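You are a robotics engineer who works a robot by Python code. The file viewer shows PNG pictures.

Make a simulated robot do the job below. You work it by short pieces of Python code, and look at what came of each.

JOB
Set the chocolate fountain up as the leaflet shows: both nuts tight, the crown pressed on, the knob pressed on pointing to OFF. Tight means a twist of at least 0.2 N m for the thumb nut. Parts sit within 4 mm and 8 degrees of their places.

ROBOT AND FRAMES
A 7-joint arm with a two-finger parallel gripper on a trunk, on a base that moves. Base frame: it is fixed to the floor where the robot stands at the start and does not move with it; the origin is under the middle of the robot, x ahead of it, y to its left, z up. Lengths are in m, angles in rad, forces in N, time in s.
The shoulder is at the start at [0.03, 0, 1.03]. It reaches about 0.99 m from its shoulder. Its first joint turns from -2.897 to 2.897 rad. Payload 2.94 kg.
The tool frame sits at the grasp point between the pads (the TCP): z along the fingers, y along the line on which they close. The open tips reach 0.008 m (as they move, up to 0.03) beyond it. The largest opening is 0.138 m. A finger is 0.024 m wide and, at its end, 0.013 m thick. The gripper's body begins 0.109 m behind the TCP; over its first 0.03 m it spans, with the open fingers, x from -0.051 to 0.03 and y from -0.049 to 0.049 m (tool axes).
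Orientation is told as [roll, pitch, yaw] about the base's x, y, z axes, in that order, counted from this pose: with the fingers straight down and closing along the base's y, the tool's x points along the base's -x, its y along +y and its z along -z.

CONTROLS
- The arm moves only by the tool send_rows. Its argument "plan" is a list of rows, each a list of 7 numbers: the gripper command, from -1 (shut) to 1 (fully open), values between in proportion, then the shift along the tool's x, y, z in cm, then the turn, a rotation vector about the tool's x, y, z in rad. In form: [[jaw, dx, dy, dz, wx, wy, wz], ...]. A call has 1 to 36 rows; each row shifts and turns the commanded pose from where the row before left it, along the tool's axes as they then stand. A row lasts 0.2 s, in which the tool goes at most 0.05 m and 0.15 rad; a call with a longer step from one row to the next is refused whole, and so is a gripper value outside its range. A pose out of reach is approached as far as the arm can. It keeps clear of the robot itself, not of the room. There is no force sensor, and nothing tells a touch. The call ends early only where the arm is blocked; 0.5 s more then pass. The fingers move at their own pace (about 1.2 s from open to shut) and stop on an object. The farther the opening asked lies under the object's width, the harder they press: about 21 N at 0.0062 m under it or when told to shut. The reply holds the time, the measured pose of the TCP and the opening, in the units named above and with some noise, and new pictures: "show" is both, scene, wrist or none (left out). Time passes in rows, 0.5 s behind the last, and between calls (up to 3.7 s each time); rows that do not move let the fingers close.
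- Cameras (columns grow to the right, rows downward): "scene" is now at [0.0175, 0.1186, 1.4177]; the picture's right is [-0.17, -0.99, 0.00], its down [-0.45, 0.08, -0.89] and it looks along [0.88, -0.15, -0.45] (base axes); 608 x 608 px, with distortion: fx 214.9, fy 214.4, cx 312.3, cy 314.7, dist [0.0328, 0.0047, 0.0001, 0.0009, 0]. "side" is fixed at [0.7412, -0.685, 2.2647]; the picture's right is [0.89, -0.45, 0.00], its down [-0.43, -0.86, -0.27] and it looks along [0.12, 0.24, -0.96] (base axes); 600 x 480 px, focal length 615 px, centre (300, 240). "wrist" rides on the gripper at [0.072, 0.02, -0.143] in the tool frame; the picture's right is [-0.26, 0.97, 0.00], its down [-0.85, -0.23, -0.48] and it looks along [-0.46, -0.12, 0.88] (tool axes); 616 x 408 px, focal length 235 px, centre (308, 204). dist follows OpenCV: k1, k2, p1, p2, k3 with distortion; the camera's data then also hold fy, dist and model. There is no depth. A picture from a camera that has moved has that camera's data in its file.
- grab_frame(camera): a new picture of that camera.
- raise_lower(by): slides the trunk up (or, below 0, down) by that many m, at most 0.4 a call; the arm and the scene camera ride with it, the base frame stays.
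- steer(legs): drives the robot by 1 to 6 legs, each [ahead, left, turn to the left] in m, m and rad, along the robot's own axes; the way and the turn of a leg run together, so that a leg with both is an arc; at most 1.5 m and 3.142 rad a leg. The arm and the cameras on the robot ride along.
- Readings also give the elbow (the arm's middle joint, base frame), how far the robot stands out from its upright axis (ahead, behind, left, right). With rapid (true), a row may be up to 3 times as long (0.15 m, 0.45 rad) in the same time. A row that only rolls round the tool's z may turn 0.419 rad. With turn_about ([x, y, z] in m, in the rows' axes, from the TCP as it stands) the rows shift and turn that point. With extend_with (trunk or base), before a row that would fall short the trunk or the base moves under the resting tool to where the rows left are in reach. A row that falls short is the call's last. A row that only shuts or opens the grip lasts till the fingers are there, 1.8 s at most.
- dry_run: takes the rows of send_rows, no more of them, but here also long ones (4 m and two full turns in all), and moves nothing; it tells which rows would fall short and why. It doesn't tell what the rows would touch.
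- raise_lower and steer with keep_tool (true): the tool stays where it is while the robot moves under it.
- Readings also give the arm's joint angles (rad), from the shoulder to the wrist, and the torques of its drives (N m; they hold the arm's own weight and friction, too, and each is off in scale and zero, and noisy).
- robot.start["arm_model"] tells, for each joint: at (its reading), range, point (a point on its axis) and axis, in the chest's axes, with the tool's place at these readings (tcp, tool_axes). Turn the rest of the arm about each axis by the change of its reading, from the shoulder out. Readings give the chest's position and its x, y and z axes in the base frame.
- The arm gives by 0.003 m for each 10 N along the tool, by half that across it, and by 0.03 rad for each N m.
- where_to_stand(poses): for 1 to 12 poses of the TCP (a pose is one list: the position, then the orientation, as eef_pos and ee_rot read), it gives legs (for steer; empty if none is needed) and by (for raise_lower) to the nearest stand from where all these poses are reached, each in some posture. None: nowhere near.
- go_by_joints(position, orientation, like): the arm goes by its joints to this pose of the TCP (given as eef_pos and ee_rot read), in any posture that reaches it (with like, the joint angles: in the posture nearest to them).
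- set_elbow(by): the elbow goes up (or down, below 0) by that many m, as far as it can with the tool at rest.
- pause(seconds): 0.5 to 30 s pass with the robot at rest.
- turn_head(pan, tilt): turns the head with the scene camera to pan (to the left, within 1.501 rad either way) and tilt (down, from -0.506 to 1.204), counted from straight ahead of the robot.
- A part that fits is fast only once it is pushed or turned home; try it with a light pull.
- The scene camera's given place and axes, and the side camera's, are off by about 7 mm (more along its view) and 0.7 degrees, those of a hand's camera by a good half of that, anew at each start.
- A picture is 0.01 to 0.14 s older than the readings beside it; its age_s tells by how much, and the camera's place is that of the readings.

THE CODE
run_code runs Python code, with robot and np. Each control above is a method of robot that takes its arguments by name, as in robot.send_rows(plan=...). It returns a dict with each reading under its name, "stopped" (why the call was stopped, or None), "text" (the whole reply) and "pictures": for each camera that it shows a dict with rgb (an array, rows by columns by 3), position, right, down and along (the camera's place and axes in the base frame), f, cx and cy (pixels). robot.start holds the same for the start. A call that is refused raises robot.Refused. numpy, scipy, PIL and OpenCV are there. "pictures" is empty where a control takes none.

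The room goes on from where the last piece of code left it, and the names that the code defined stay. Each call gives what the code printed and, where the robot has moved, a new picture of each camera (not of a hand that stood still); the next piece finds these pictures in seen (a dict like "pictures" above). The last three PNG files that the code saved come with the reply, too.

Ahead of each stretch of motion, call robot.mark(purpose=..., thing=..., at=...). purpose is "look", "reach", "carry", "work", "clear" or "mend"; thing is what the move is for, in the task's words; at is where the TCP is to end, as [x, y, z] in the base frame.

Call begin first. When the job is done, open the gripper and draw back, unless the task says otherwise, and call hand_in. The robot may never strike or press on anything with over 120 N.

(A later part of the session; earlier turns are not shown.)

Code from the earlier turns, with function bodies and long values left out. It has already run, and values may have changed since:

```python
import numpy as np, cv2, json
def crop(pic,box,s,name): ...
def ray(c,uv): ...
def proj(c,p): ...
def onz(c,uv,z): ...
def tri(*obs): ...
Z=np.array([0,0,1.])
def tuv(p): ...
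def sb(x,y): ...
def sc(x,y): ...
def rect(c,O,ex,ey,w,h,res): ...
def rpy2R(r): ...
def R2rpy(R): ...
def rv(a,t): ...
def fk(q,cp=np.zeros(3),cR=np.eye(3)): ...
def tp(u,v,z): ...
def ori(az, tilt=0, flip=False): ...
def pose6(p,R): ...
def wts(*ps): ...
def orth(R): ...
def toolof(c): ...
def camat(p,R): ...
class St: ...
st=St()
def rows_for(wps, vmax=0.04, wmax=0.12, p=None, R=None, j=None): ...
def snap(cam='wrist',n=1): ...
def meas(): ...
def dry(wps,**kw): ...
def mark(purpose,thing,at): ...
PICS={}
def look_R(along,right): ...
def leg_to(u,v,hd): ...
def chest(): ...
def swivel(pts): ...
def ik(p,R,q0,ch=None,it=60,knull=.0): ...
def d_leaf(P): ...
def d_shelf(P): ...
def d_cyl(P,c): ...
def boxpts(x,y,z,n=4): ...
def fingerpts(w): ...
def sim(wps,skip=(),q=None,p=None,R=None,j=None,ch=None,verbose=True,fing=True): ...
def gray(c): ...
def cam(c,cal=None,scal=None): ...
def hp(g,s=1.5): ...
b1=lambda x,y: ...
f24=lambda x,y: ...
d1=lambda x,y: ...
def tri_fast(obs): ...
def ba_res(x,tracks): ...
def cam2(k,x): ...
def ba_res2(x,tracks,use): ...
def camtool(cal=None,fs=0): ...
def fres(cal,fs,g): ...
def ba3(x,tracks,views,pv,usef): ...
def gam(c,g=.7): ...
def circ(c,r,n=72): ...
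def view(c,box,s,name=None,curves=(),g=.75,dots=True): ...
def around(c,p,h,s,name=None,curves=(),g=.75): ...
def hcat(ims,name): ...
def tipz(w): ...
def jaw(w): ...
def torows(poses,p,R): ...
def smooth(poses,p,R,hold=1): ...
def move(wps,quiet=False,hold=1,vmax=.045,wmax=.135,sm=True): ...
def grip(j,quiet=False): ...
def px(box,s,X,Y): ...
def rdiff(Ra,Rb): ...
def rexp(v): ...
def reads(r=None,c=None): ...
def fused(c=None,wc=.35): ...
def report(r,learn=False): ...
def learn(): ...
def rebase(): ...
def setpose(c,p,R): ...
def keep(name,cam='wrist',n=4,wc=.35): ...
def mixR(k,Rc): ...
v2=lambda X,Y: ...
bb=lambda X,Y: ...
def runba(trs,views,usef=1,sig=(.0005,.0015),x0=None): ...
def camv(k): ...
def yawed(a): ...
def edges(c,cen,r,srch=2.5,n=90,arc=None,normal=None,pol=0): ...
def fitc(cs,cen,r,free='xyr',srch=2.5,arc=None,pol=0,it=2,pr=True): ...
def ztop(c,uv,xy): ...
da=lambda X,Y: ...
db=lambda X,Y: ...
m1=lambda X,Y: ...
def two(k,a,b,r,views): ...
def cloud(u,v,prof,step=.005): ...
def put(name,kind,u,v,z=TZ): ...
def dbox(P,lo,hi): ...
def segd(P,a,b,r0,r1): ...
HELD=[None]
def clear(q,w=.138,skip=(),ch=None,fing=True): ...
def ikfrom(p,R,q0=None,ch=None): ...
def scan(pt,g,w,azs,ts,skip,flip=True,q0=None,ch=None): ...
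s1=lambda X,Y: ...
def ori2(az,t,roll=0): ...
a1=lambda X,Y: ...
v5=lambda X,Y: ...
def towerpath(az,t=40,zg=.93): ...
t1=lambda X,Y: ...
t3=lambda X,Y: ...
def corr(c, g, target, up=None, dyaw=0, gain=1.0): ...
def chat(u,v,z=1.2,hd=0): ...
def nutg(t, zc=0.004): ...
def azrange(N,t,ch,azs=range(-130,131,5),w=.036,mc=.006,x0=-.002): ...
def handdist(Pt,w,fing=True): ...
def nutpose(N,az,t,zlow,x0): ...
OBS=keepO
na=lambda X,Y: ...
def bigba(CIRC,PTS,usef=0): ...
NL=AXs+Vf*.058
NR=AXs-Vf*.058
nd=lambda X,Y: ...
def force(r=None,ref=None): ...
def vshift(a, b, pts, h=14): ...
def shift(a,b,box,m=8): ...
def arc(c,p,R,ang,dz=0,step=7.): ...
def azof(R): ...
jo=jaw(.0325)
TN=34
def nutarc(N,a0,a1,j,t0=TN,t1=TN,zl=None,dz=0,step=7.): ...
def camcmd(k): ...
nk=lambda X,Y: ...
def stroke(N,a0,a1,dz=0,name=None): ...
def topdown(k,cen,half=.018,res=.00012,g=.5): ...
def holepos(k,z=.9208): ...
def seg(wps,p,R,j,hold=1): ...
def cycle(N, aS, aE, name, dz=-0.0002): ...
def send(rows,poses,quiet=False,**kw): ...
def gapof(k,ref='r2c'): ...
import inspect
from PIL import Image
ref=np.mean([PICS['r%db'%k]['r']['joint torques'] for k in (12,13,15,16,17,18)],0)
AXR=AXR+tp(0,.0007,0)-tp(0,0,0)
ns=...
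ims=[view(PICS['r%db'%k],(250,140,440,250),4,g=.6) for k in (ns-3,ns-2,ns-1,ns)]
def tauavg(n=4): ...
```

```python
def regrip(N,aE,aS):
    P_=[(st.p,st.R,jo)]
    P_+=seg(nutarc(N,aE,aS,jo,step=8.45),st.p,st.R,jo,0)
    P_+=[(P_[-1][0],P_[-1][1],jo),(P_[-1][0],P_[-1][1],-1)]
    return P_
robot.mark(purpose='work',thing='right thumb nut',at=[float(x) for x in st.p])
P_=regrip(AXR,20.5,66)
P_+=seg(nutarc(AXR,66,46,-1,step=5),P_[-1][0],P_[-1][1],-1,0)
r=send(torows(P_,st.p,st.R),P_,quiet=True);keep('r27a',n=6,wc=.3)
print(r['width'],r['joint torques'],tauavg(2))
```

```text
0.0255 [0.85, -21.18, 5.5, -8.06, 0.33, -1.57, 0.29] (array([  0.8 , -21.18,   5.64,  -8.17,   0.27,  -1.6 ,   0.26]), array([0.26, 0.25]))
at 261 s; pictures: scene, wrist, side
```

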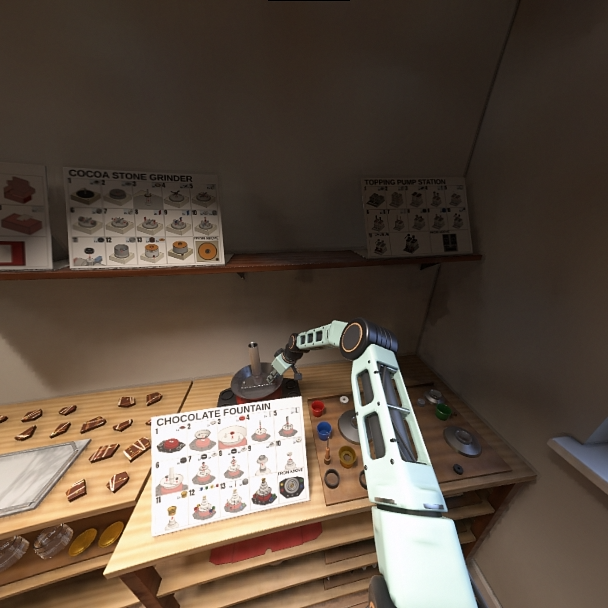

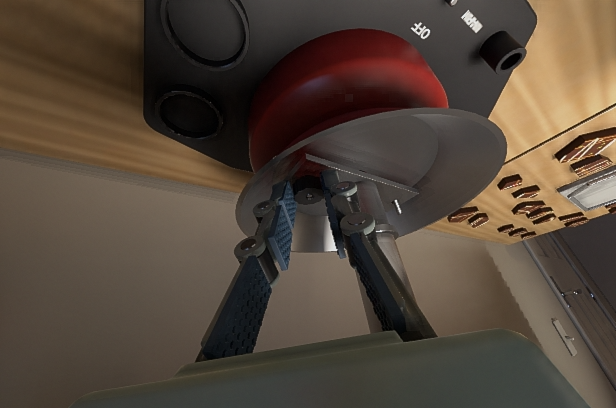

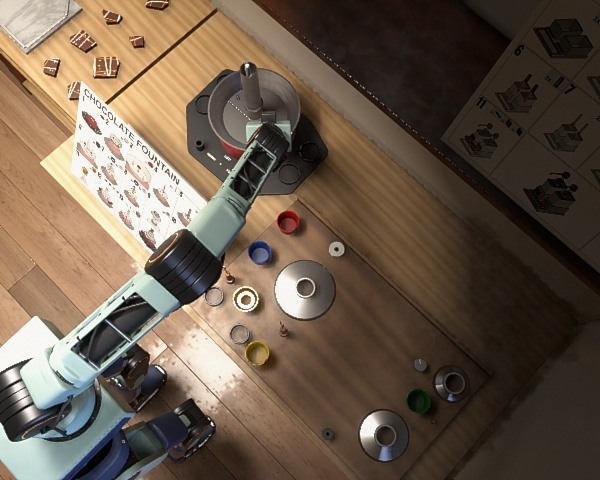

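```python
move(nutarc(AXR,46,33,-1,step=4),quiet=True,hold=0);r=st.last;keep('r27b',n=6,wc=.3)
print(r['width'],r['joint torques'],tauavg(2))
move(nutarc(AXR,33,20.5,-1,step=4),quiet=True,hold=0);r=st.last;keep('r27c',n=6,wc=.3)
print(r['width'],r['joint torques'],tauavg(2))
ims=[view(PICS[k],(280,165,340,215),12,g=.5) for k in ('r26b','r27a','r27b','r27c')]
Image.fromarray(np.vstack([np.hstack(ims[i:i+2]) for i in (0,2)])).save('w.png')
```

```text
0.0 [0.42, -16.52, 2.47, -6.83, -0.07, -1.49, 0.03] (array([  0.08, -16.56,   2.79,  -6.8 ,  -0.18,  -1.39,   0.04]), array([0.01, 0.07]))
0.0 [-0.77, -16.69, 1.66, -6.58, -0.01, -1.34, 0.15] (array([ -0.74, -16.35,   1.97,  -7.  ,  -0.08,  -1.27,   0.1 ]), array([0.09, 0.1 ]))
at 266 s; pictures: scene, wrist, side, w.png
```

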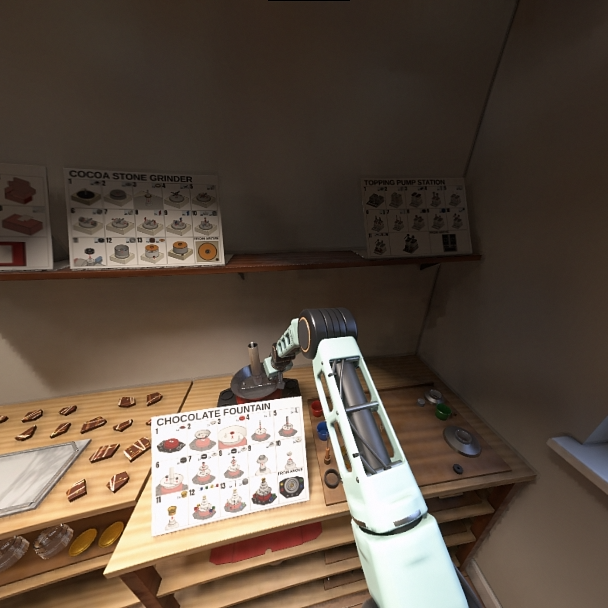

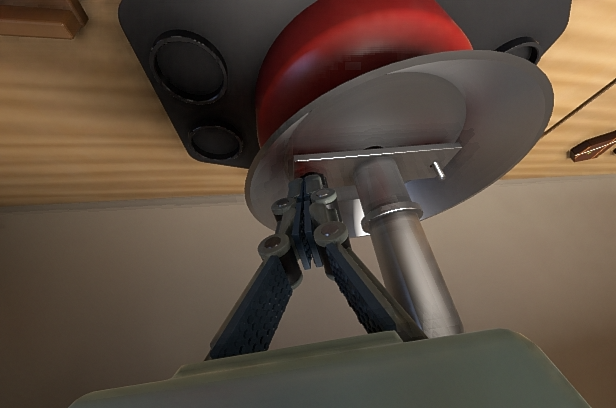

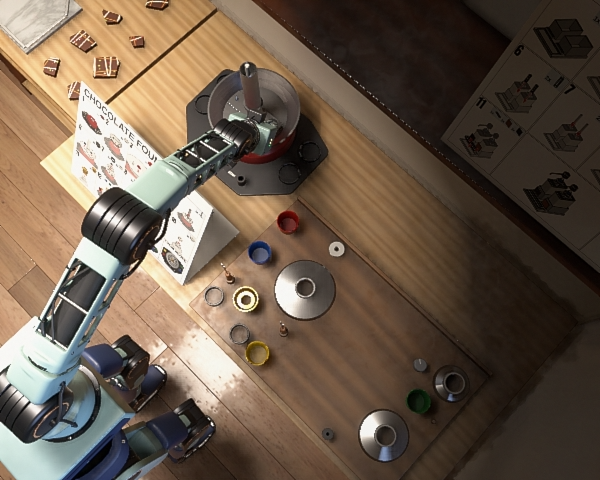

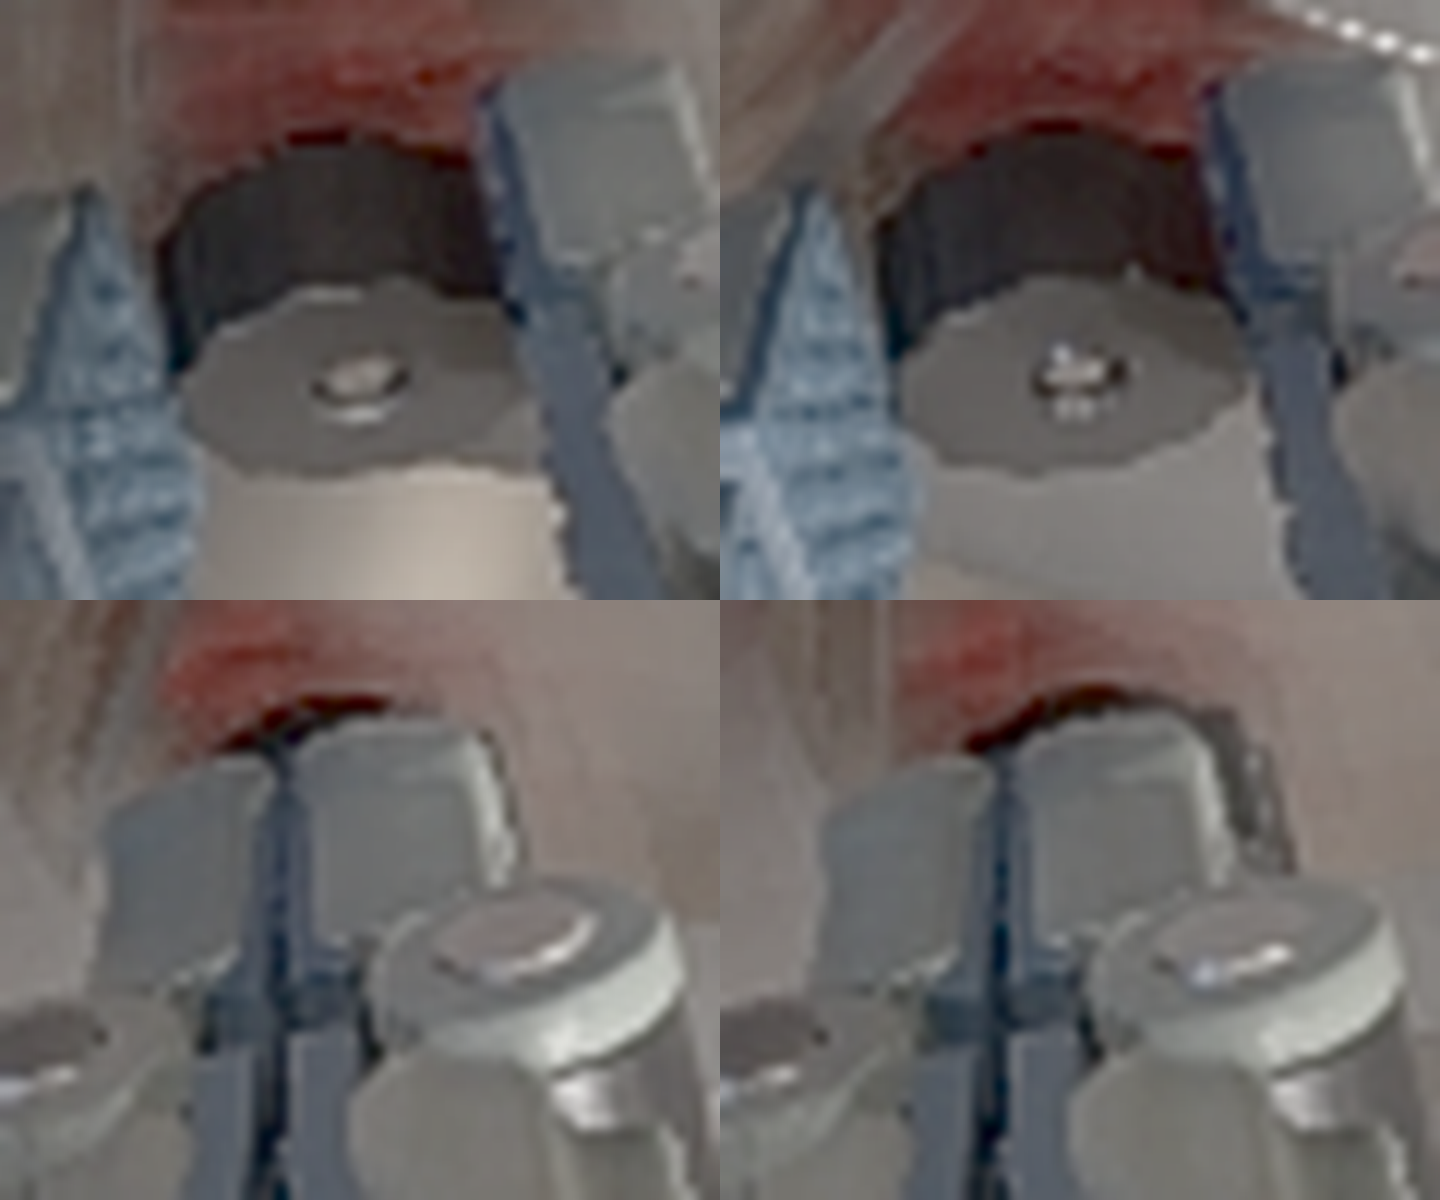

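```python
r=st.last
for k in ('r26b','r27a','r27b','r27c'):
    c=PICS[k];print(k,np.round(tuv(np.array(c['r']['eef_pos'])-c['cmd'][0])*1e3,1),np.round(tuv(rdiff(c['cmd'][1],fused_(c)[1]))*1e3) if 'fused_' in globals() else '',c['r']['ee_rot'],c['r']['joint angles'])
print(force(r,ref))
ims=[view(PICS[k],(230,120,470,290),3.2,g=.6) for k in ('r26b','r27c')]
Image.fromarray(np.hstack(ims)).save('w.png')
```

```text
r26b [-1.2 -3.1 -0.4]  [-0.003, -0.593, 0.705] [-0.094, 0.948, 0.152, 1.415, -0.037, 0.199, -0.18]
r27a [-1.9 -4.4 -0.5]  [-0.002, -0.587, 1.147] [0.246, 1.108, 0.592, 1.243, -0.19, 0.461, -0.717]
r27b [-1.3 -5.1  4.2]  [0.0, -0.6, 0.911] [0.119, 1.004, 0.405, 1.365, -0.131, 0.29, -0.438]
r27c [-1.6 -5.4  4.6]  [-0.002, -0.597, 0.692] [-0.093, 0.939, 0.152, 1.421, -0.049, 0.201, -0.157]
[ 7.    4.53 -5.24 -0.04  0.05 -0.05]
at 266 s; pictures: w.png
```

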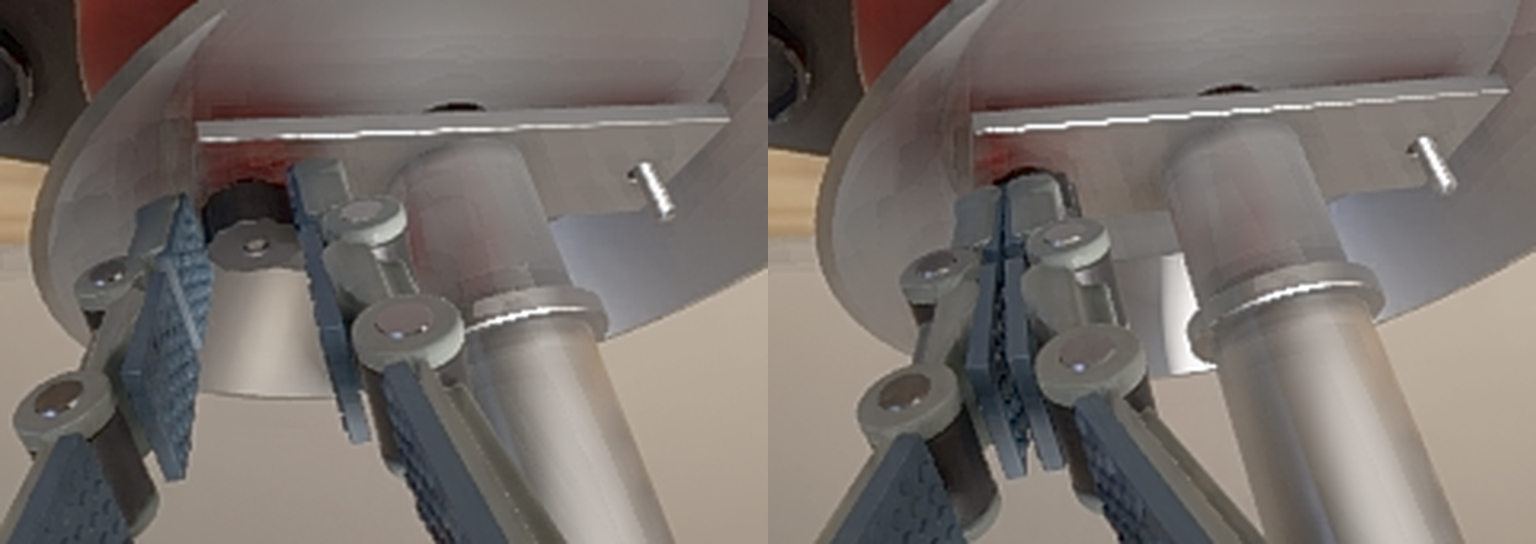

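```python
p1=st.p+Z*.012
wps=[(p1,st.R,-1)]+[(p+Z*.013,R,jo) for p,R,_ in nutarc(AXR,20.5,62,jo,step=8.45)]
sim(wps,skip=('nut1',))
robot.mark(purpose='mend',thing='right thumb nut',at=[float(x) for x in wps[-1][0]])
move(wps)
c=keep('r28h',n=8,wc=0)
print(np.round(tuv(c['tool'][0]-c['cmd'][0])*1e3,1),np.round(tuv(c['given'][0]-c['cmd'][0])*1e3,1),np.round(tuv(rdiff(c['cmd'][1],c['tool'][1]))*1e3,1))
around('r28h',AXR+Z*.916,45,12,'w.png',[circ(AXR+Z*.916,.013)],g=.55)
```

```text
n 11 ikerr 0.0000 q [ 0.29  1.23  0.74  1.02 -0.22  0.74 -1.02] limit margin 0.83 clear [((0.005, 1), 'tower'), ((0.008, 0), 'studR'), ((0.015, 1), 'bowl'), ((0.017, 1), 'flange'), ((0.049, 1), 'motor')]
t 269.6 tcp [ 0.8993 -0.3878  0.947 ] err mm [ 0.6 -4.9 -1. ] rot mrad [-2. -1. -2.] w 0.032 
  q [0.3, 1.225, 0.738, 1.028, -0.22, 0.735, -1.026] tau [0.01, -20.38, 6.34, -5.62, 0.37, -0.39, -0.03] chest z 1.1998
[ 0.6 -4.9 -1. ] [ 0.5 -4.  -1.4] [-2.2 -1.3 -2. ]
box (np.int64(265), np.int64(138)) s 12
at 270 s; pictures: scene, wrist, side, w.png
```

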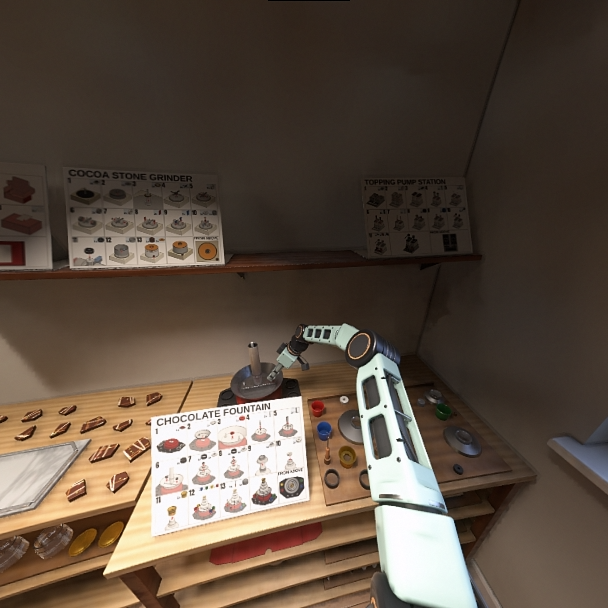

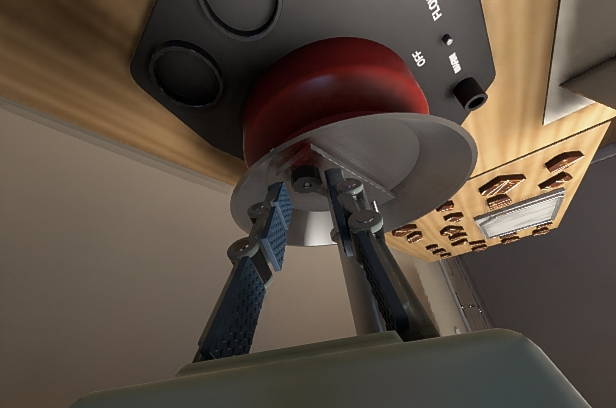

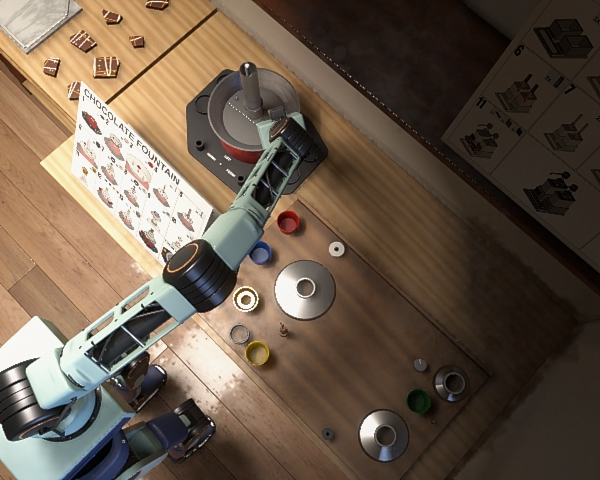

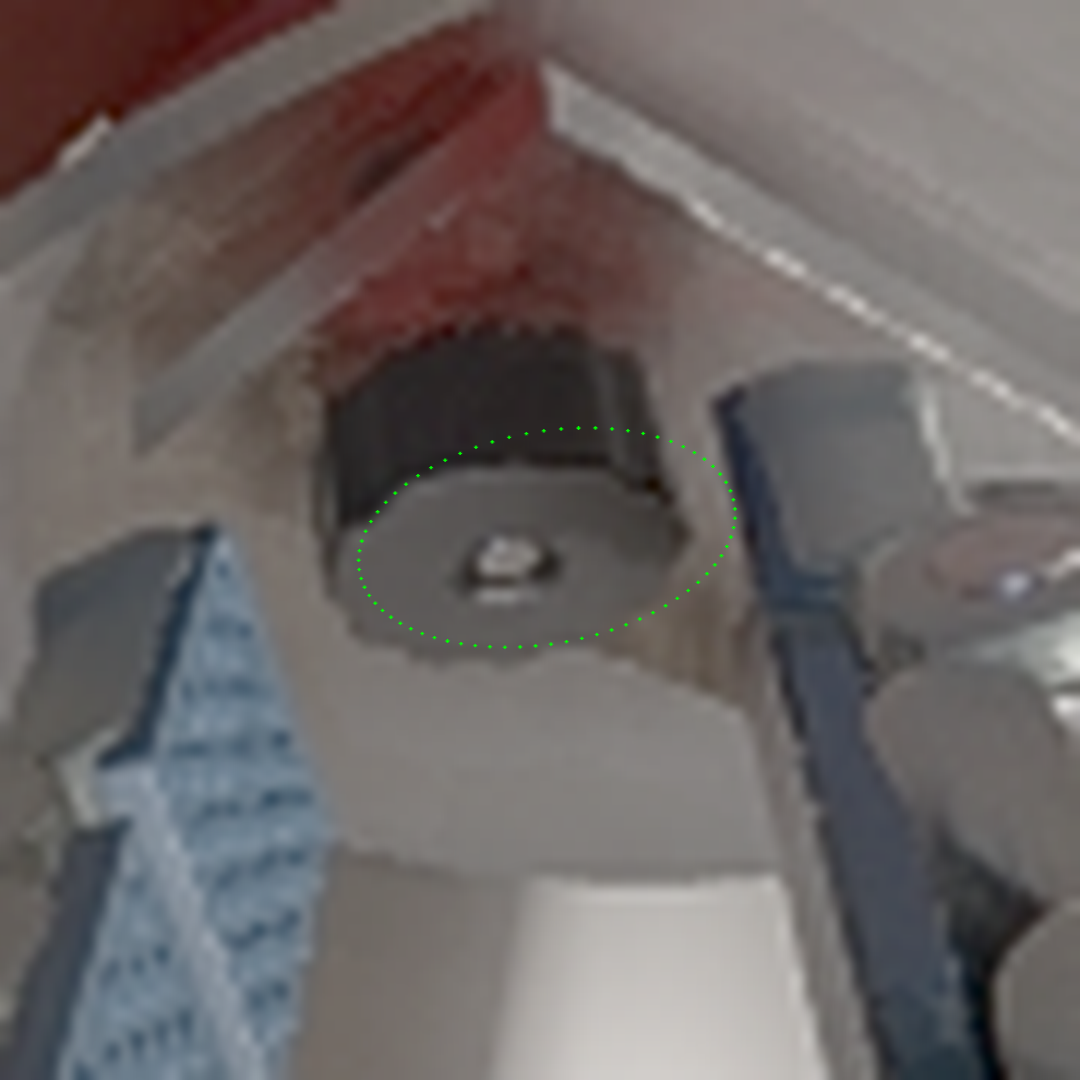

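```python
uv=px((265,138),12,508,560)
for nm,cc in (('meas',cam('r28h')),('cmd',camcmd('r28h'))):
    print(nm,[np.round(tuv(onz(cc,uv,z)),4) for z in (.915,.916,.917)])
for k in (5,10,15,20,24,26):
    r=PICS['r%db'%k]['r'];print(k,r['robot x, y, heading'],r['chest position'],r['chest axes'][0])
r=st.last;print(r['robot x, y, heading'],r['chest position'],r['chest axes'][0])
print([np.round(tuv(x[0]-st.p)*1e3,1) for x in reads(None,PICS['r28h'])])
```

```text
meas [array([ 0.91  , -0.3683,  0.915 ]), array([ 0.9092, -0.3695,  0.916 ]), array([ 0.9083, -0.3708,  0.917 ])]
cmd [array([ 0.9103, -0.362 ,  0.915 ]), array([ 0.9094, -0.3632,  0.916 ]), array([ 0.9085, -0.3645,  0.917 ])]
5 [0.3187, -0.4691, 0.339] [0.3166, -0.4686, 1.1997] [0.9423, 0.3349, 0.0]
10 [0.3187, -0.4691, 0.339] [0.3187, -0.4693, 1.1998] [0.9422, 0.3349, -0.0002]
15 [0.3187, -0.4691, 0.339] [0.3176, -0.469, 1.2005] [0.9423, 0.3349, 0.0004]
20 [0.3187, -0.4691, 0.339] [0.3174, -0.4676, 1.1998] [0.9423, 0.3349, 0.0003]
24 [0.3187, -0.4691, 0.339] [0.3179, -0.4674, 1.1998] [0.9422, 0.3349, -0.0002]
26 [0.3187, -0.4691, 0.339] [0.3175, -0.4675, 1.1999] [0.9422, 0.335, 0.0003]
[0.3187, -0.4691, 0.339] [0.3177, -0.4683, 1.1998] [0.9423, 0.3349, -0.0002]
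[array([ 0.7, -5.1, -1. ]), array([ 0.2, -4. , -1.1]), array([ 0.6, -4.9, -1. ])]
at 270 s; pictures: none, as the robot has not moved
```

```python
rebase()
N1=onz(cam('r28h'),uv,.916)*[1,1,0]
AXR=N1*.75+NR*.25;print(tuv(AXR))
X0=.004;ZL=.9025
g=nutpose(AXR,62,TN,ZL,X0)
wps=[(g[0]+Z*.006,g[1],jo),g+(jo,)]
q=sim(wps+nutarc(AXR,62,40,jaw(.026),step=5),skip=('nut1','studR'))
robot.mark(purpose='mend',thing='right thumb nut',at=[float(x) for x in g[0]])
move(wps,vmax=.012);grip(-1)
keep('r28a',n=6,wc=.3)
around('r28a',AXR+Z*.916,45,12,'w.png',[circ(AXR+Z*.916,.013)],g=.55)
```

```text
[ 0.9087 -0.3694  0.    ]
n 7 ikerr 0.0000 q [ 0.18  1.07  0.51  1.28 -0.17  0.38 -0.57] limit margin 0.80 clear [((0.004, 6), 'flange'), ((0.01, 6), 'bowl'), ((0.011, 6), 'tower'), ((0.037, 6), 'motor')]
t 270.6 tcp [ 0.9027 -0.3798  0.9332] err mm [ 0.3  1.6 -0.9] rot mrad [-2. -2. -2.] w 0.032 
  q [0.279, 1.255, 0.731, 1.004, -0.223, 0.723, -1.028] tau [-0.1, -20.43, 6.38, -5.6, 0.37, -0.37, 0.07] chest z 1.1998
t 271.4 tcp [ 0.9028 -0.3813  0.9336] err mm [ 0.4  0.  -0.4] rot mrad [-3. -3.  5.] w 0.0254 
  q [0.279, 1.258, 0.733, 0.995, -0.225, 0.731, -1.037] tau [-1.29, -20.44, 6.8, -4.5, 0.61, 0.22, 0.07] chest z 1.1998
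box (np.int64(263), np.int64(148)) s 12
at 271 s; pictures: scene, wrist, side, w.png
```

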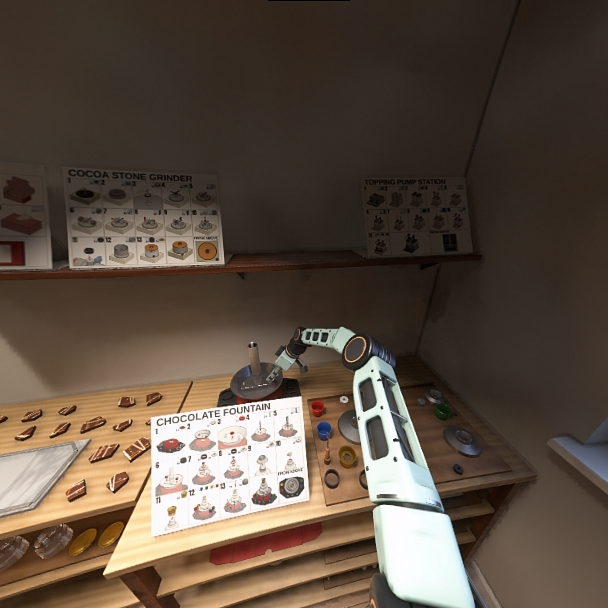

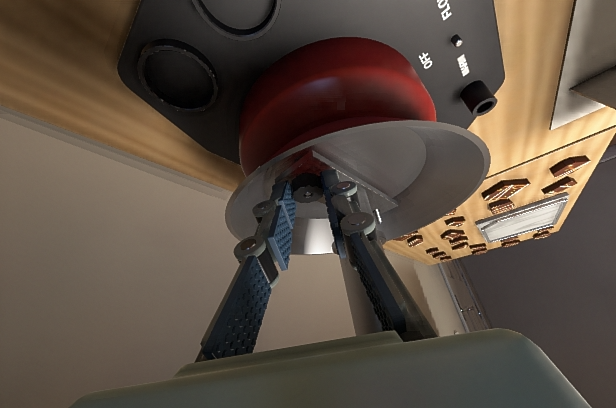

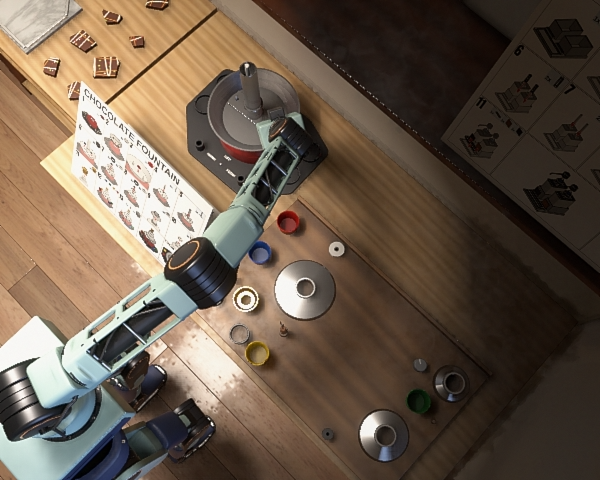

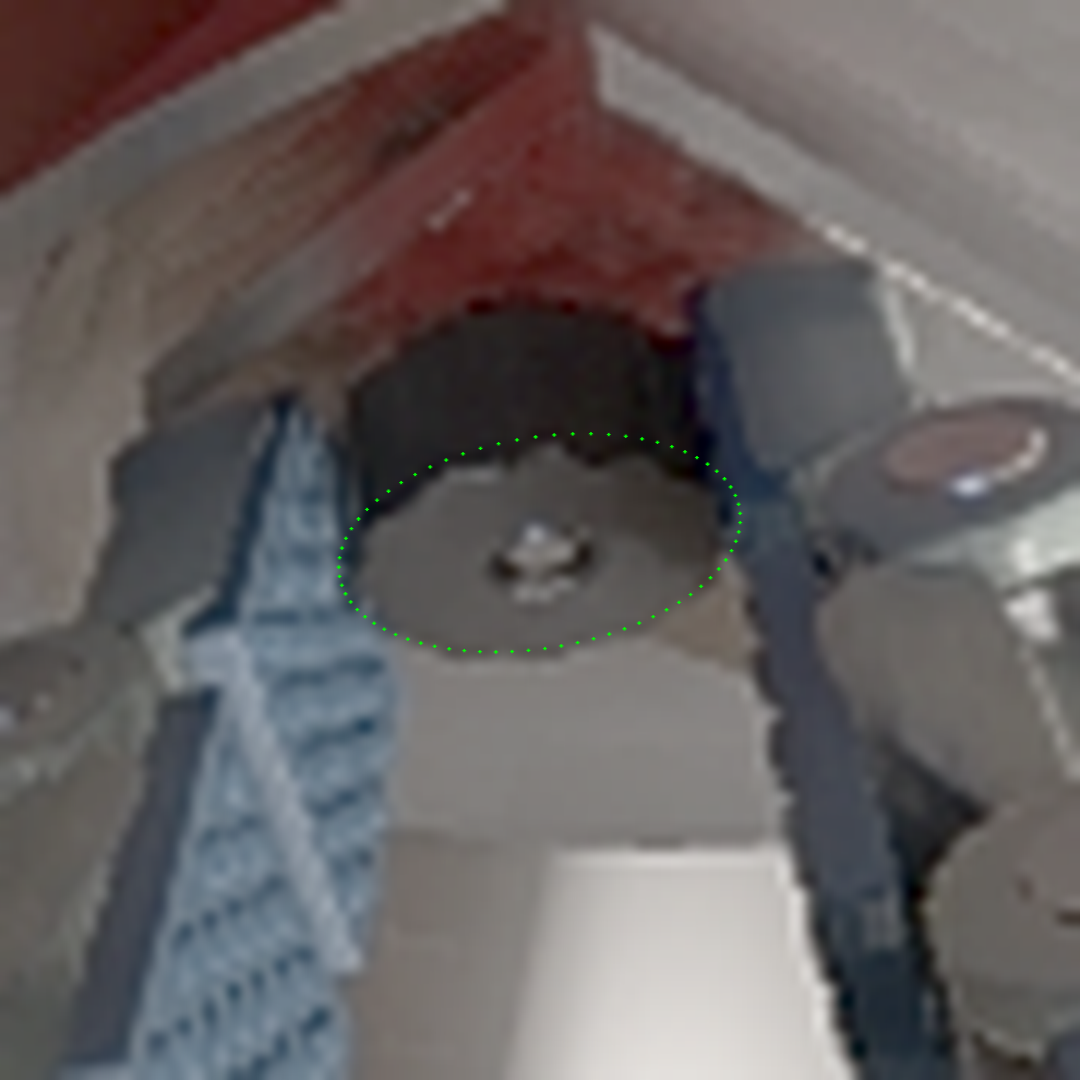

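```python
robot.mark(purpose='work',thing='right thumb nut',at=[float(x) for x in nutpose(AXR,46,TN,ZL,X0)[0]])
move(nutarc(AXR,62,46,-1,step=4),quiet=True,hold=0);r=st.last;keep('r28b',n=6,wc=.3)
print(r['width'],r['joint torques'],tauavg(2))
ims=[view(PICS[k],(280,165,340,215),12,g=.5) for k in ('r28a','r28b')]
Image.fromarray(np.hstack(ims)).save('w.png')
```

```text
0.0251 [0.99, -21.63, 5.41, -7.84, 0.37, -1.25, 0.35] (array([  1.9 , -21.77,   5.04,  -8.1 ,   0.16,  -1.51,   0.26]), array([0.24, 0.29]))
at 274 s; pictures: scene, wrist, side, w.png
```

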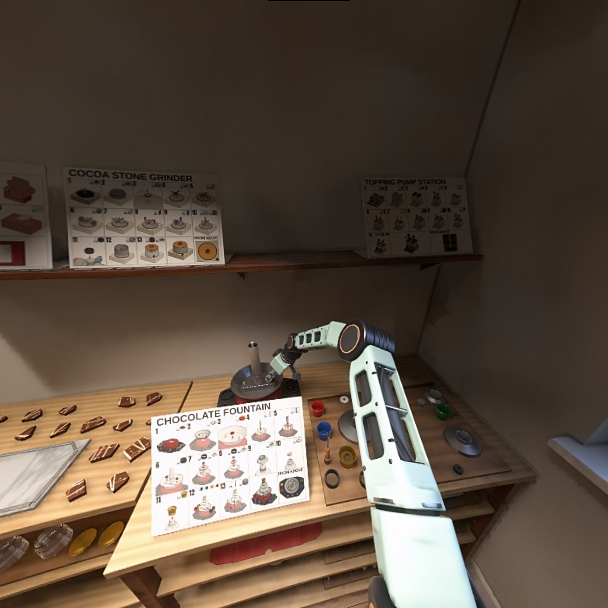

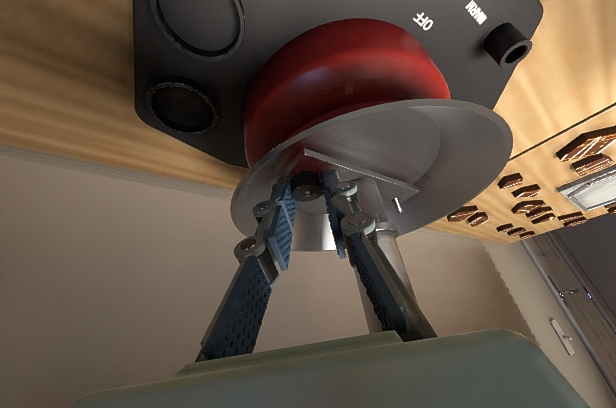

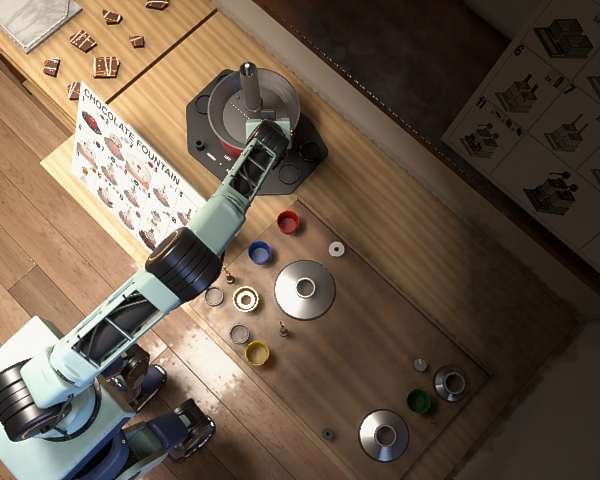

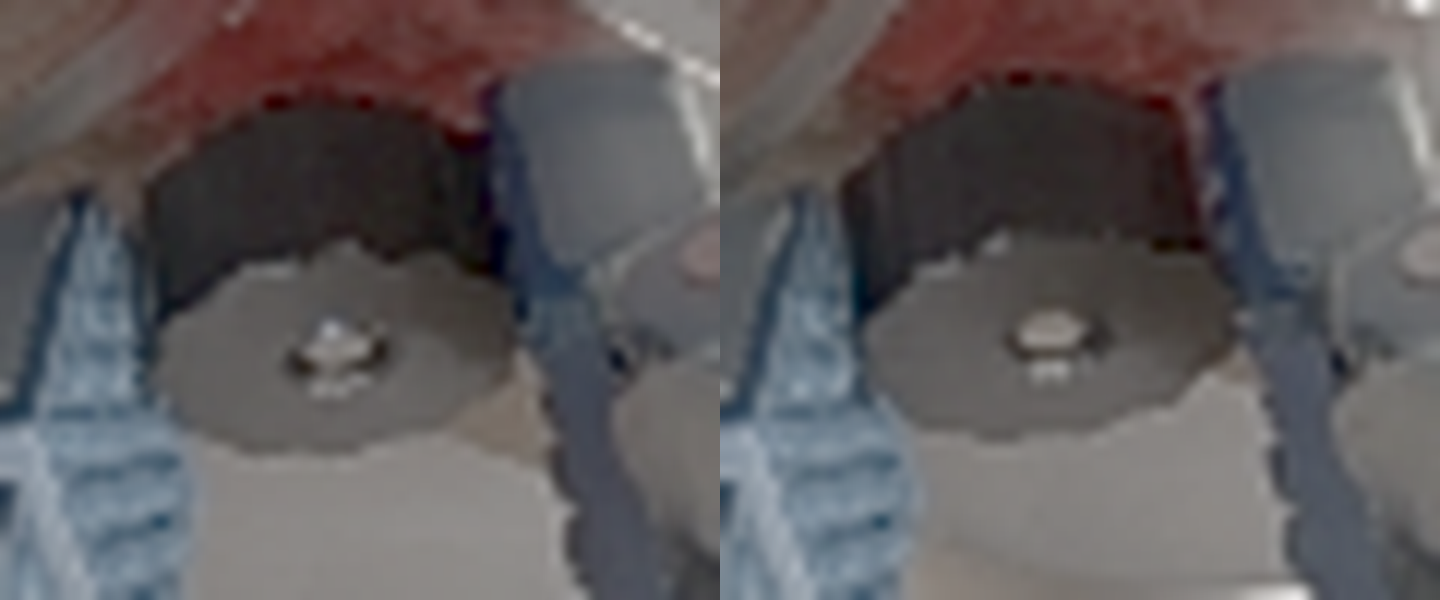

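```python
print([k for k in PICS if not (k.startswith('r') and k[1].isdigit())])
print(list(OBS.keys()))
for k in PICS:
    if k.startswith('n') and 'cmd' in PICS[k]:
        p,R=PICS[k]['cmd'];z=tuv(R[:,2]);print(k,np.round(tuv(p),4),'az %.1f tilt %.1f'%(np.degrees(np.arctan2(z[1],z[0])),np.degrees(np.arccos(-z[2]))),PICS[k]['width'])
```

```text
['leafB', 'up1', 'up1s', 'd1', 'd1s', 'd1d', 'base1', 'mid1', 'bowl1', 'W0', 'D0', 'bowl1b', 'bowl2', 'bowl3', 'bowl4', 'bowl5', 'bowl6', 'bowl7', 'bowl8', 'bowl9', 'D1', 'bowl10', 'seal1', 'seal2', 'D2', 'seal3', 'seal4', 'seal5', 'seal6', 'aug1', 'aug2', 'aug3', 'aug4', 'aug5', 'aug6', 'aug7', 'aug8', 'aug9', 'tow1', 'tow2', 'tow3', 'tow4', 'tow5', 'tow6', 'tow7', 'tow8', 'tow9', 'nut1a', 'nut1b', 'nut1c', 'nut1d', 'nut1e', 'nut1f', 'nut1g', 'D3', 'nut1h', 'nut1i', 'nut1j', 'nut1k', 'now0']
['red', 'blue', 'yellow', 'green', 'fork1', 'fork2', 'ring1', 'ring2', 'crown', 'nut2', 'white', 'knob', 'tierL', 'tierM', 'tierS', 'bowl', 'motor', 'studL', 'studR', 'holdL', 'holdR', 'tower', 'flange', 'rim']
nut1a [ 0.8084 -0.6228  0.8835] az -1.1 tilt 22.0 0.0343
nut1b [ 0.8083 -0.6234  0.8482] az -1.1 tilt 22.0 0.0343
nut1c [ 0.8083 -0.6234  0.8482] az -1.1 tilt 22.0 0.026
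nut1d [ 0.9016 -0.3814  0.9649] az 66.0 tilt 22.0 0.026
nut1e [ 0.9019 -0.3803  0.9469] az 66.0 tilt 22.0 0.026
nut1f [ 0.9019 -0.3803  0.9429] az 66.0 tilt 22.0 0.026
nut1g [ 0.9019 -0.3803  0.9399] az 66.0 tilt 22.0 0.026
nut1h [ 0.9019 -0.3803  0.9369] az 66.0 tilt 22.0 0.026
nut1i [ 0.8953 -0.3742  0.9371] az 26.0 tilt 22.0 0.026
nut1j [ 0.8953 -0.3742  0.9371] az 26.0 tilt 22.0 0.0321
nut1k [ 0.9037 -0.3838  0.9356] az 78.0 tilt 34.0 0.0321
now0 [ 0.8912 -0.3751  0.9347] az 20.5 tilt 34.0 0.0249
at 274 s; pictures: none, as the robot has not moved
```

```python
OBS['nut1']=cloud(0.9087,-0.3694,[(.013,.905),(.013,.916),(0,.916)],.005)
N2=tp(.487,-.9605,0)
gp=nutpose(N2,-26,22,.816,-.002)
R0=st.R;p0=st.p
wps=[(p0,R0,jo),(p0-R0[:,2]*.03+Z*.02,R0,jo),(tp(.80,-.52,1.06),ori2(25,30),jaw(.0345)),(tp(.62,-.78,1.04),ori2(-10,24),None),(gp[0]+Z*.09,gp[1],None),(gp[0]+Z*.035,gp[1],None)]
q=sim(wps,skip=('nut1','studR'))
sim([(gp[0],gp[1],jaw(.0345))],q=q,p=wps[-1][0],R=gp[1],j=jaw(.0345))
X0=.003;ZL=.903
for v in (-.25,-.15,-.075,0,.08):
    ch=chat(.148,v,1.2)
    out=[]
    q0=np.array([.1,.95,-.14,1.41,0,.2,.19])
    for az in (-12,-16,-20,-30,-45,-60,-70,-74,-78,-80,-82):
        p,R=nutpose(NL,az,34,ZL,X0);q0,e=ikfrom(p,R,q0,ch)
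        cl=sorted([(round(float(x),3),k) for k,x in clear(q0,.0325,('studL','flange'),ch).items() if k!='table'])[0]
        out.append('%d:e%.3f q4 %.2f %s%.3f'%(az,e,q0[3],cl[1][:3],cl[0]))
    print(v,' | '.join(out))
```

```text
n 55 ikerr 0.0000 q [ 1.35  0.75  0.34  2.06  0.13  0.06 -0.8 ] limit margin 0.40 clear [((0.004, 0), 'flange'), ((0.008, 0), 'bowl'), ((0.01, 0), 'tower'), ((0.025, 54), 'nut2'), ((0.036, 0), 'motor'), ((0.044, 32), 'fork2')]
n 2 ikerr 0.0000 q [ 1.34  0.84  0.33  2.04  0.12 -0.01 -0.82] limit margin 0.51 clear [((0.003, 1), 'nut2'), ((0.025, 1), 'table'), ((0.051, 1), 'tierM')]
-0.25 -12:e0.000 q4 1.68 lea-0.013 | -16:e0.000 q4 1.72 lea-0.020 | -20:e0.000 q4 1.76 lea-0.026 | -30:e0.000 q4 1.81 lea-0.034 | -45:e0.000 q4 1.81 lea-0.034 | -60:e0.000 q4 1.71 lea-0.017 | -70:e0.000 q4 1.60 bow-0.009 | -74:e0.000 q4 1.54 bow-0.010 | -78:e0.000 q4 1.48 bow-0.010 | -80:e0.000 q4 1.44 bow-0.010 | -82:e0.000 q4 1.41 bow-0.011
-0.15 -12:e0.000 q4 1.56 lea-0.020 | -16:e0.000 q4 1.61 lea-0.024 | -20:e0.000 q4 1.66 lea-0.026 | -30:e0.000 q4 1.74 lea-0.034 | -45:e0.000 q4 1.79 lea-0.034 | -60:e0.000 q4 1.75 lea-0.017 | -70:e0.000 q4 1.66 bow-0.009 | -74:e0.000 q4 1.62 bow-0.010 | -78:e0.000 q4 1.57 bow-0.010 | -80:e0.000 q4 1.54 bow-0.010 | -82:e0.000 q4 1.51 bow-0.011
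-0.075 -12:e0.000 q4 1.41 lea-0.035 | -16:e0.000 q4 1.47 lea-0.037 | -20:e0.000 q4 1.53 lea-0.034 | -30:e0.000 q4 1.64 lea-0.034 | -45:e0.000 q4 1.73 lea-0.034 | -60:e0.000 q4 1.72 lea-0.017 | -70:e0.000 q4 1.66 bow-0.009 | -74:e0.000 q4 1.62 bow-0.010 | -78:e0.000 q4 1.58 bow-0.010 | -80:e0.000 q4 1.56 bow-0.010 | -82:e0.000 q4 1.53 bow-0.011
0 -12:e0.000 q4 1.19 lea-0.036 | -16:e0.000 q4 1.28 lea-0.040 | -20:e0.000 q4 1.35 lea-0.039 | -30:e0.000 q4 1.49 lea-0.034 | -45:e0.000 q4 1.62 lea-0.034 | -60:e0.000 q4 1.65 lea-0.017 | -70:e0.000 q4 1.61 bow-0.009 | -74:e0.000 q4 1.58 bow-0.010 | -78:e0.000 q4 1.55 bow-0.010 | -80:e0.000 q4 1.53 bow-0.010 | -82:e0.000 q4 1.51 bow-0.011
0.08 -12:e0.000 q4 0.85 lea-0.036 | -16:e0.000 q4 0.97 lea-0.040 | -20:e0.000 q4 1.08 lea-0.041 | -30:e0.000 q4 1.27 lea-0.035 | -45:e0.000 q4 1.46 lea-0.034 | -60:e0.000 q4 1.53 lea-0.017 | -70:e0.000 q4 1.51 bow-0.009 | -74:e0.000 q4 1.49 bow-0.010 | -78:e0.000 q4 1.46 bow-0.010 | -80:e0.000 q4 1.45 bow-0.010 | -82:e0.000 q4 1.43 bow-0.011
at 274 s; pictures: none, as the robot has not moved
```

```python
ch=chat(.148,-.075,1.2)
p,R=nutpose(NL,-45,34,ZL,X0);q0,e=ikfrom(p,R,np.array([.1,.95,-.14,1.41,0,.2,.19]),ch)
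t,Rt,pts,axs=fk(q0,*ch);print(np.round(q0,2),tuv(p),tuv(t),np.round(tuv(Rt[:,2]),2),[np.round(tuv(x),3) for x in pts])
print({k:round(float(x),3) for k,x in clear(q0,.0325,(),ch).items() if x<.08})
print(HELD[0] if HELD[0] is None else HELD[0].shape, None if HELD[0] is None else (HELD[0].min(0),HELD[0].max(0)))
```

```text
[ 0.1   0.98 -0.25  1.73 -0.38 -0.6  -0.22] [ 0.8782 -0.2484  0.9267] [ 0.8782 -0.2484  0.9267] [ 0.82 -0.11 -0.56] [array([ 0.178, -0.075,  1.06 ]), array([ 0.178, -0.075,  1.2  ]), array([ 0.267, -0.084,  1.26 ]), array([ 0.493, -0.115,  1.373]), array([ 0.566, -0.151,  1.288]), array([ 0.654, -0.219,  1.078]), array([ 0.712, -0.227,  1.039])]
{'leaf': -0.034, 'bowl': -0.005, 'motor': 0.025, 'studL': 0.005, 'tower': 0.01, 'flange': -0.005, 'nut1': 0.074}
None None
at 274 s; pictures: none, as the robot has not moved
```

```python
R0=np.diag([-1.,1,-1])
import types,builtins
used=set()
def names(co):
    s=set(co.co_names)
    for k in co.co_consts:
        if isinstance(k,types.CodeType): s|=names(k)
    return s
G=globals()
for k,f in list(G.items()):
    if isinstance(f,types.FunctionType) and f.__code__.co_filename.startswith('code'): used|=names(f.__code__)
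PROT=sorted(n for n in used if n in G and not callable(G[n]) and not isinstance(G[n],types.ModuleType));print(PROT)
print(np.round(tuv(rdiff(nutpose(AXR,46,34,.9025,.004)[1],st.R)),4))
gp=nutpose(N2,-26,22,.816,-.002)
wps=[(st.p,st.R,jo),(st.p-st.R[:,2]*.03+Z*.02,st.R,jo),(tp(.80,-.52,1.06),ori2(25,30),jaw(.0345)),(tp(.62,-.78,1.04),ori2(-10,24),None),(gp[0]+Z*.09,gp[1],None),(gp[0]+Z*.035,gp[1],None)]
q=sim(wps,skip=('nut1','studR'))
sim([(gp[0],gp[1],jaw(.0345))],q=q,p=wps[-1][0],R=gp[1],j=jaw(.0345))
for v_ in (-.25,-.15,-.075,0,.08):
    ch_=chat(.148,v_,1.2)
    out=[]
    q0=np.array([.1,.95,-.14,1.41,0,.2,.19])
    for az in (-12,-16,-20,-30,-45,-60,-70,-74,-78,-80,-82):
        p_,R_=nutpose(NL,az,34,ZL,X0);q0,e=ikfrom(p_,R_,q0,ch_)
        cl=sorted([(round(float(x),3),k) for k,x in clear(q0,.0325,('studL','flange'),ch_).items() if k!='table'])[0]
        out.append('%d:e%.3f q4 %.2f %s%.3f'%(az,e,q0[3],cl[1][:3],cl[0]))
    print(v_,' | '.join(out))
```

```text
['AP', 'AX', 'CAL', 'CRm', 'CT', 'DV', 'FLZ', 'FO', 'FS', 'FX', 'HAND', 'HELD', 'OB', 'OBS', 'PICS', 'PROF', 'QR', 'R', 'R0', 'SCAL', 'STAT', 'T', 'TA0', 'TCP0', 'TW', 'TZ', 'U', 'V', 'X0', 'Z', 'ZL', 'gw', 'items', 'j', 'jo', 'n', 'p', 'qa', 'robot', 'st', 'th', 'x']
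[-0.  0. -0.]
n 45 ikerr 0.0000 q [ 1.35  0.75  0.34  2.06  0.08  0.06 -0.75] limit margin 0.41 clear [((0.004, 0), 'flange'), ((0.008, 0), 'bowl'), ((0.01, 0), 'tower'), ((0.025, 44), 'nut2'), ((0.036, 0), 'motor'), ((0.049, 29), 'fork2')]
n 2 ikerr 0.0000 q [ 1.34  0.84  0.33  2.04  0.07 -0.01 -0.76] limit margin 0.51 clear [((0.003, 1), 'nut2'), ((0.025, 1), 'table'), ((0.051, 1), 'tierM')]
-0.25 -12:e0.000 q4 1.51 tow0.004 | -16:e0.000 q4 1.50 bow0.006 | -20:e0.000 q4 1.48 bow0.006 | -30:e0.000 q4 1.40 bow0.007 | -45:e0.000 q4 1.24 bow0.009 | -60:e0.000 q4 0.99 bow0.012 | -70:e0.000 q4 0.76 bow0.014 | -74:e0.000 q4 0.63 bow0.015 | -78:e0.000 q4 0.43 bow0.016 | -80:e0.001 q4 0.16 bow0.016 | -82:e0.009 q4 0.33 bow0.017
-0.15 -12:e0.000 q4 1.50 tow0.004 | -16:e0.000 q4 1.49 bow0.006 | -20:e0.000 q4 1.48 bow0.006 | -30:e0.000 q4 1.43 bow0.007 | -45:e0.000 q4 1.30 bow0.009 | -60:e0.000 q4 1.09 bow0.012 | -70:e0.000 q4 0.89 bow0.014 | -74:e0.000 q4 0.80 bow0.015 | -78:e0.000 q4 0.68 bow0.016 | -80:e0.000 q4 0.60 bow0.016 | -82:e0.000 q4 0.51 bow0.017
-0.075 -12:e0.000 q4 1.43 tow0.004 | -16:e0.000 q4 1.43 bow0.006 | -20:e0.000 q4 1.43 bow0.006 | -30:e0.000 q4 1.39 bow0.007 | -45:e0.000 q4 1.28 bow0.009 | -60:e0.000 q4 1.09 bow0.012 | -70:e0.000 q4 0.91 bow0.014 | -74:e0.000 q4 0.82 bow0.015 | -78:e0.000 q4 0.70 bow0.016 | -80:e0.000 q4 0.64 bow0.016 | -82:e0.000 q4 0.56 bow0.017
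0 -12:e0.000 q4 1.32 tow0.004 | -16:e0.000 q4 1.33 bow0.006 | -20:e0.000 q4 1.33 bow0.006 | -30:e0.000 q4 1.31 bow0.007 | -45:e0.000 q4 1.22 bow0.009 | -60:e0.000 q4 1.04 bow0.012 | -70:e0.000 q4 0.85 bow0.014 | -74:e0.000 q4 0.76 bow0.015 | -78:e0.000 q4 0.63 bow0.016 | -80:e0.000 q4 0.56 bow0.016 | -82:e0.000 q4 0.46 bow0.017
0.08 -12:e0.000 q4 1.13 tow0.004 | -16:e0.000 q4 1.15 bow0.006 | -20:e0.000 q4 1.16 bow0.006 | -30:e0.000 q4 1.15 bow0.007 | -45:e0.000 q4 1.08 bow0.009 | -60:e0.000 q4 0.90 bow0.012 | -70:e0.000 q4 0.70 bow0.014 | -74:e0.000 q4 0.57 bow0.015 | -78:e0.000 q4 0.36 bow0.016 | -80:e0.003 q4 0.40 bow0.016 | -82:e0.010 q4 0.03 bow0.013
at 274 s; pictures: none, as the robot has not moved
```

```python
robot.mark(purpose='clear',thing='right thumb nut',at=[float(x) for x in wps[1][0]])
grip(jo,quiet=True)
robot.mark(purpose='reach',thing='second thumb nut',at=[float(x) for x in gp[0]])
move(wps[1:]);learn()
keep('nut2a',n=8)
around('nut2a',N2+Z*.8273,45,12,'w.png',[circ(N2+Z*.8273,.013)],g=.55)
```

```text
t 279.9 tcp [ 0.4764 -0.9559  0.884 ] err mm [ 1.2 -1.2  0.7] rot mrad [ 1. -5.  6.] w 0.0345 
  q [1.36, 0.747, 0.351, 2.059, 0.094, 0.061, -0.771] tau [-0.67, -14.43, 2.54, -3.61, -0.03, -0.35, 0.15] chest z 1.1998
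box (np.int64(259), np.int64(120)) s 12
at 280 s; pictures: scene, wrist, side, w.png
```

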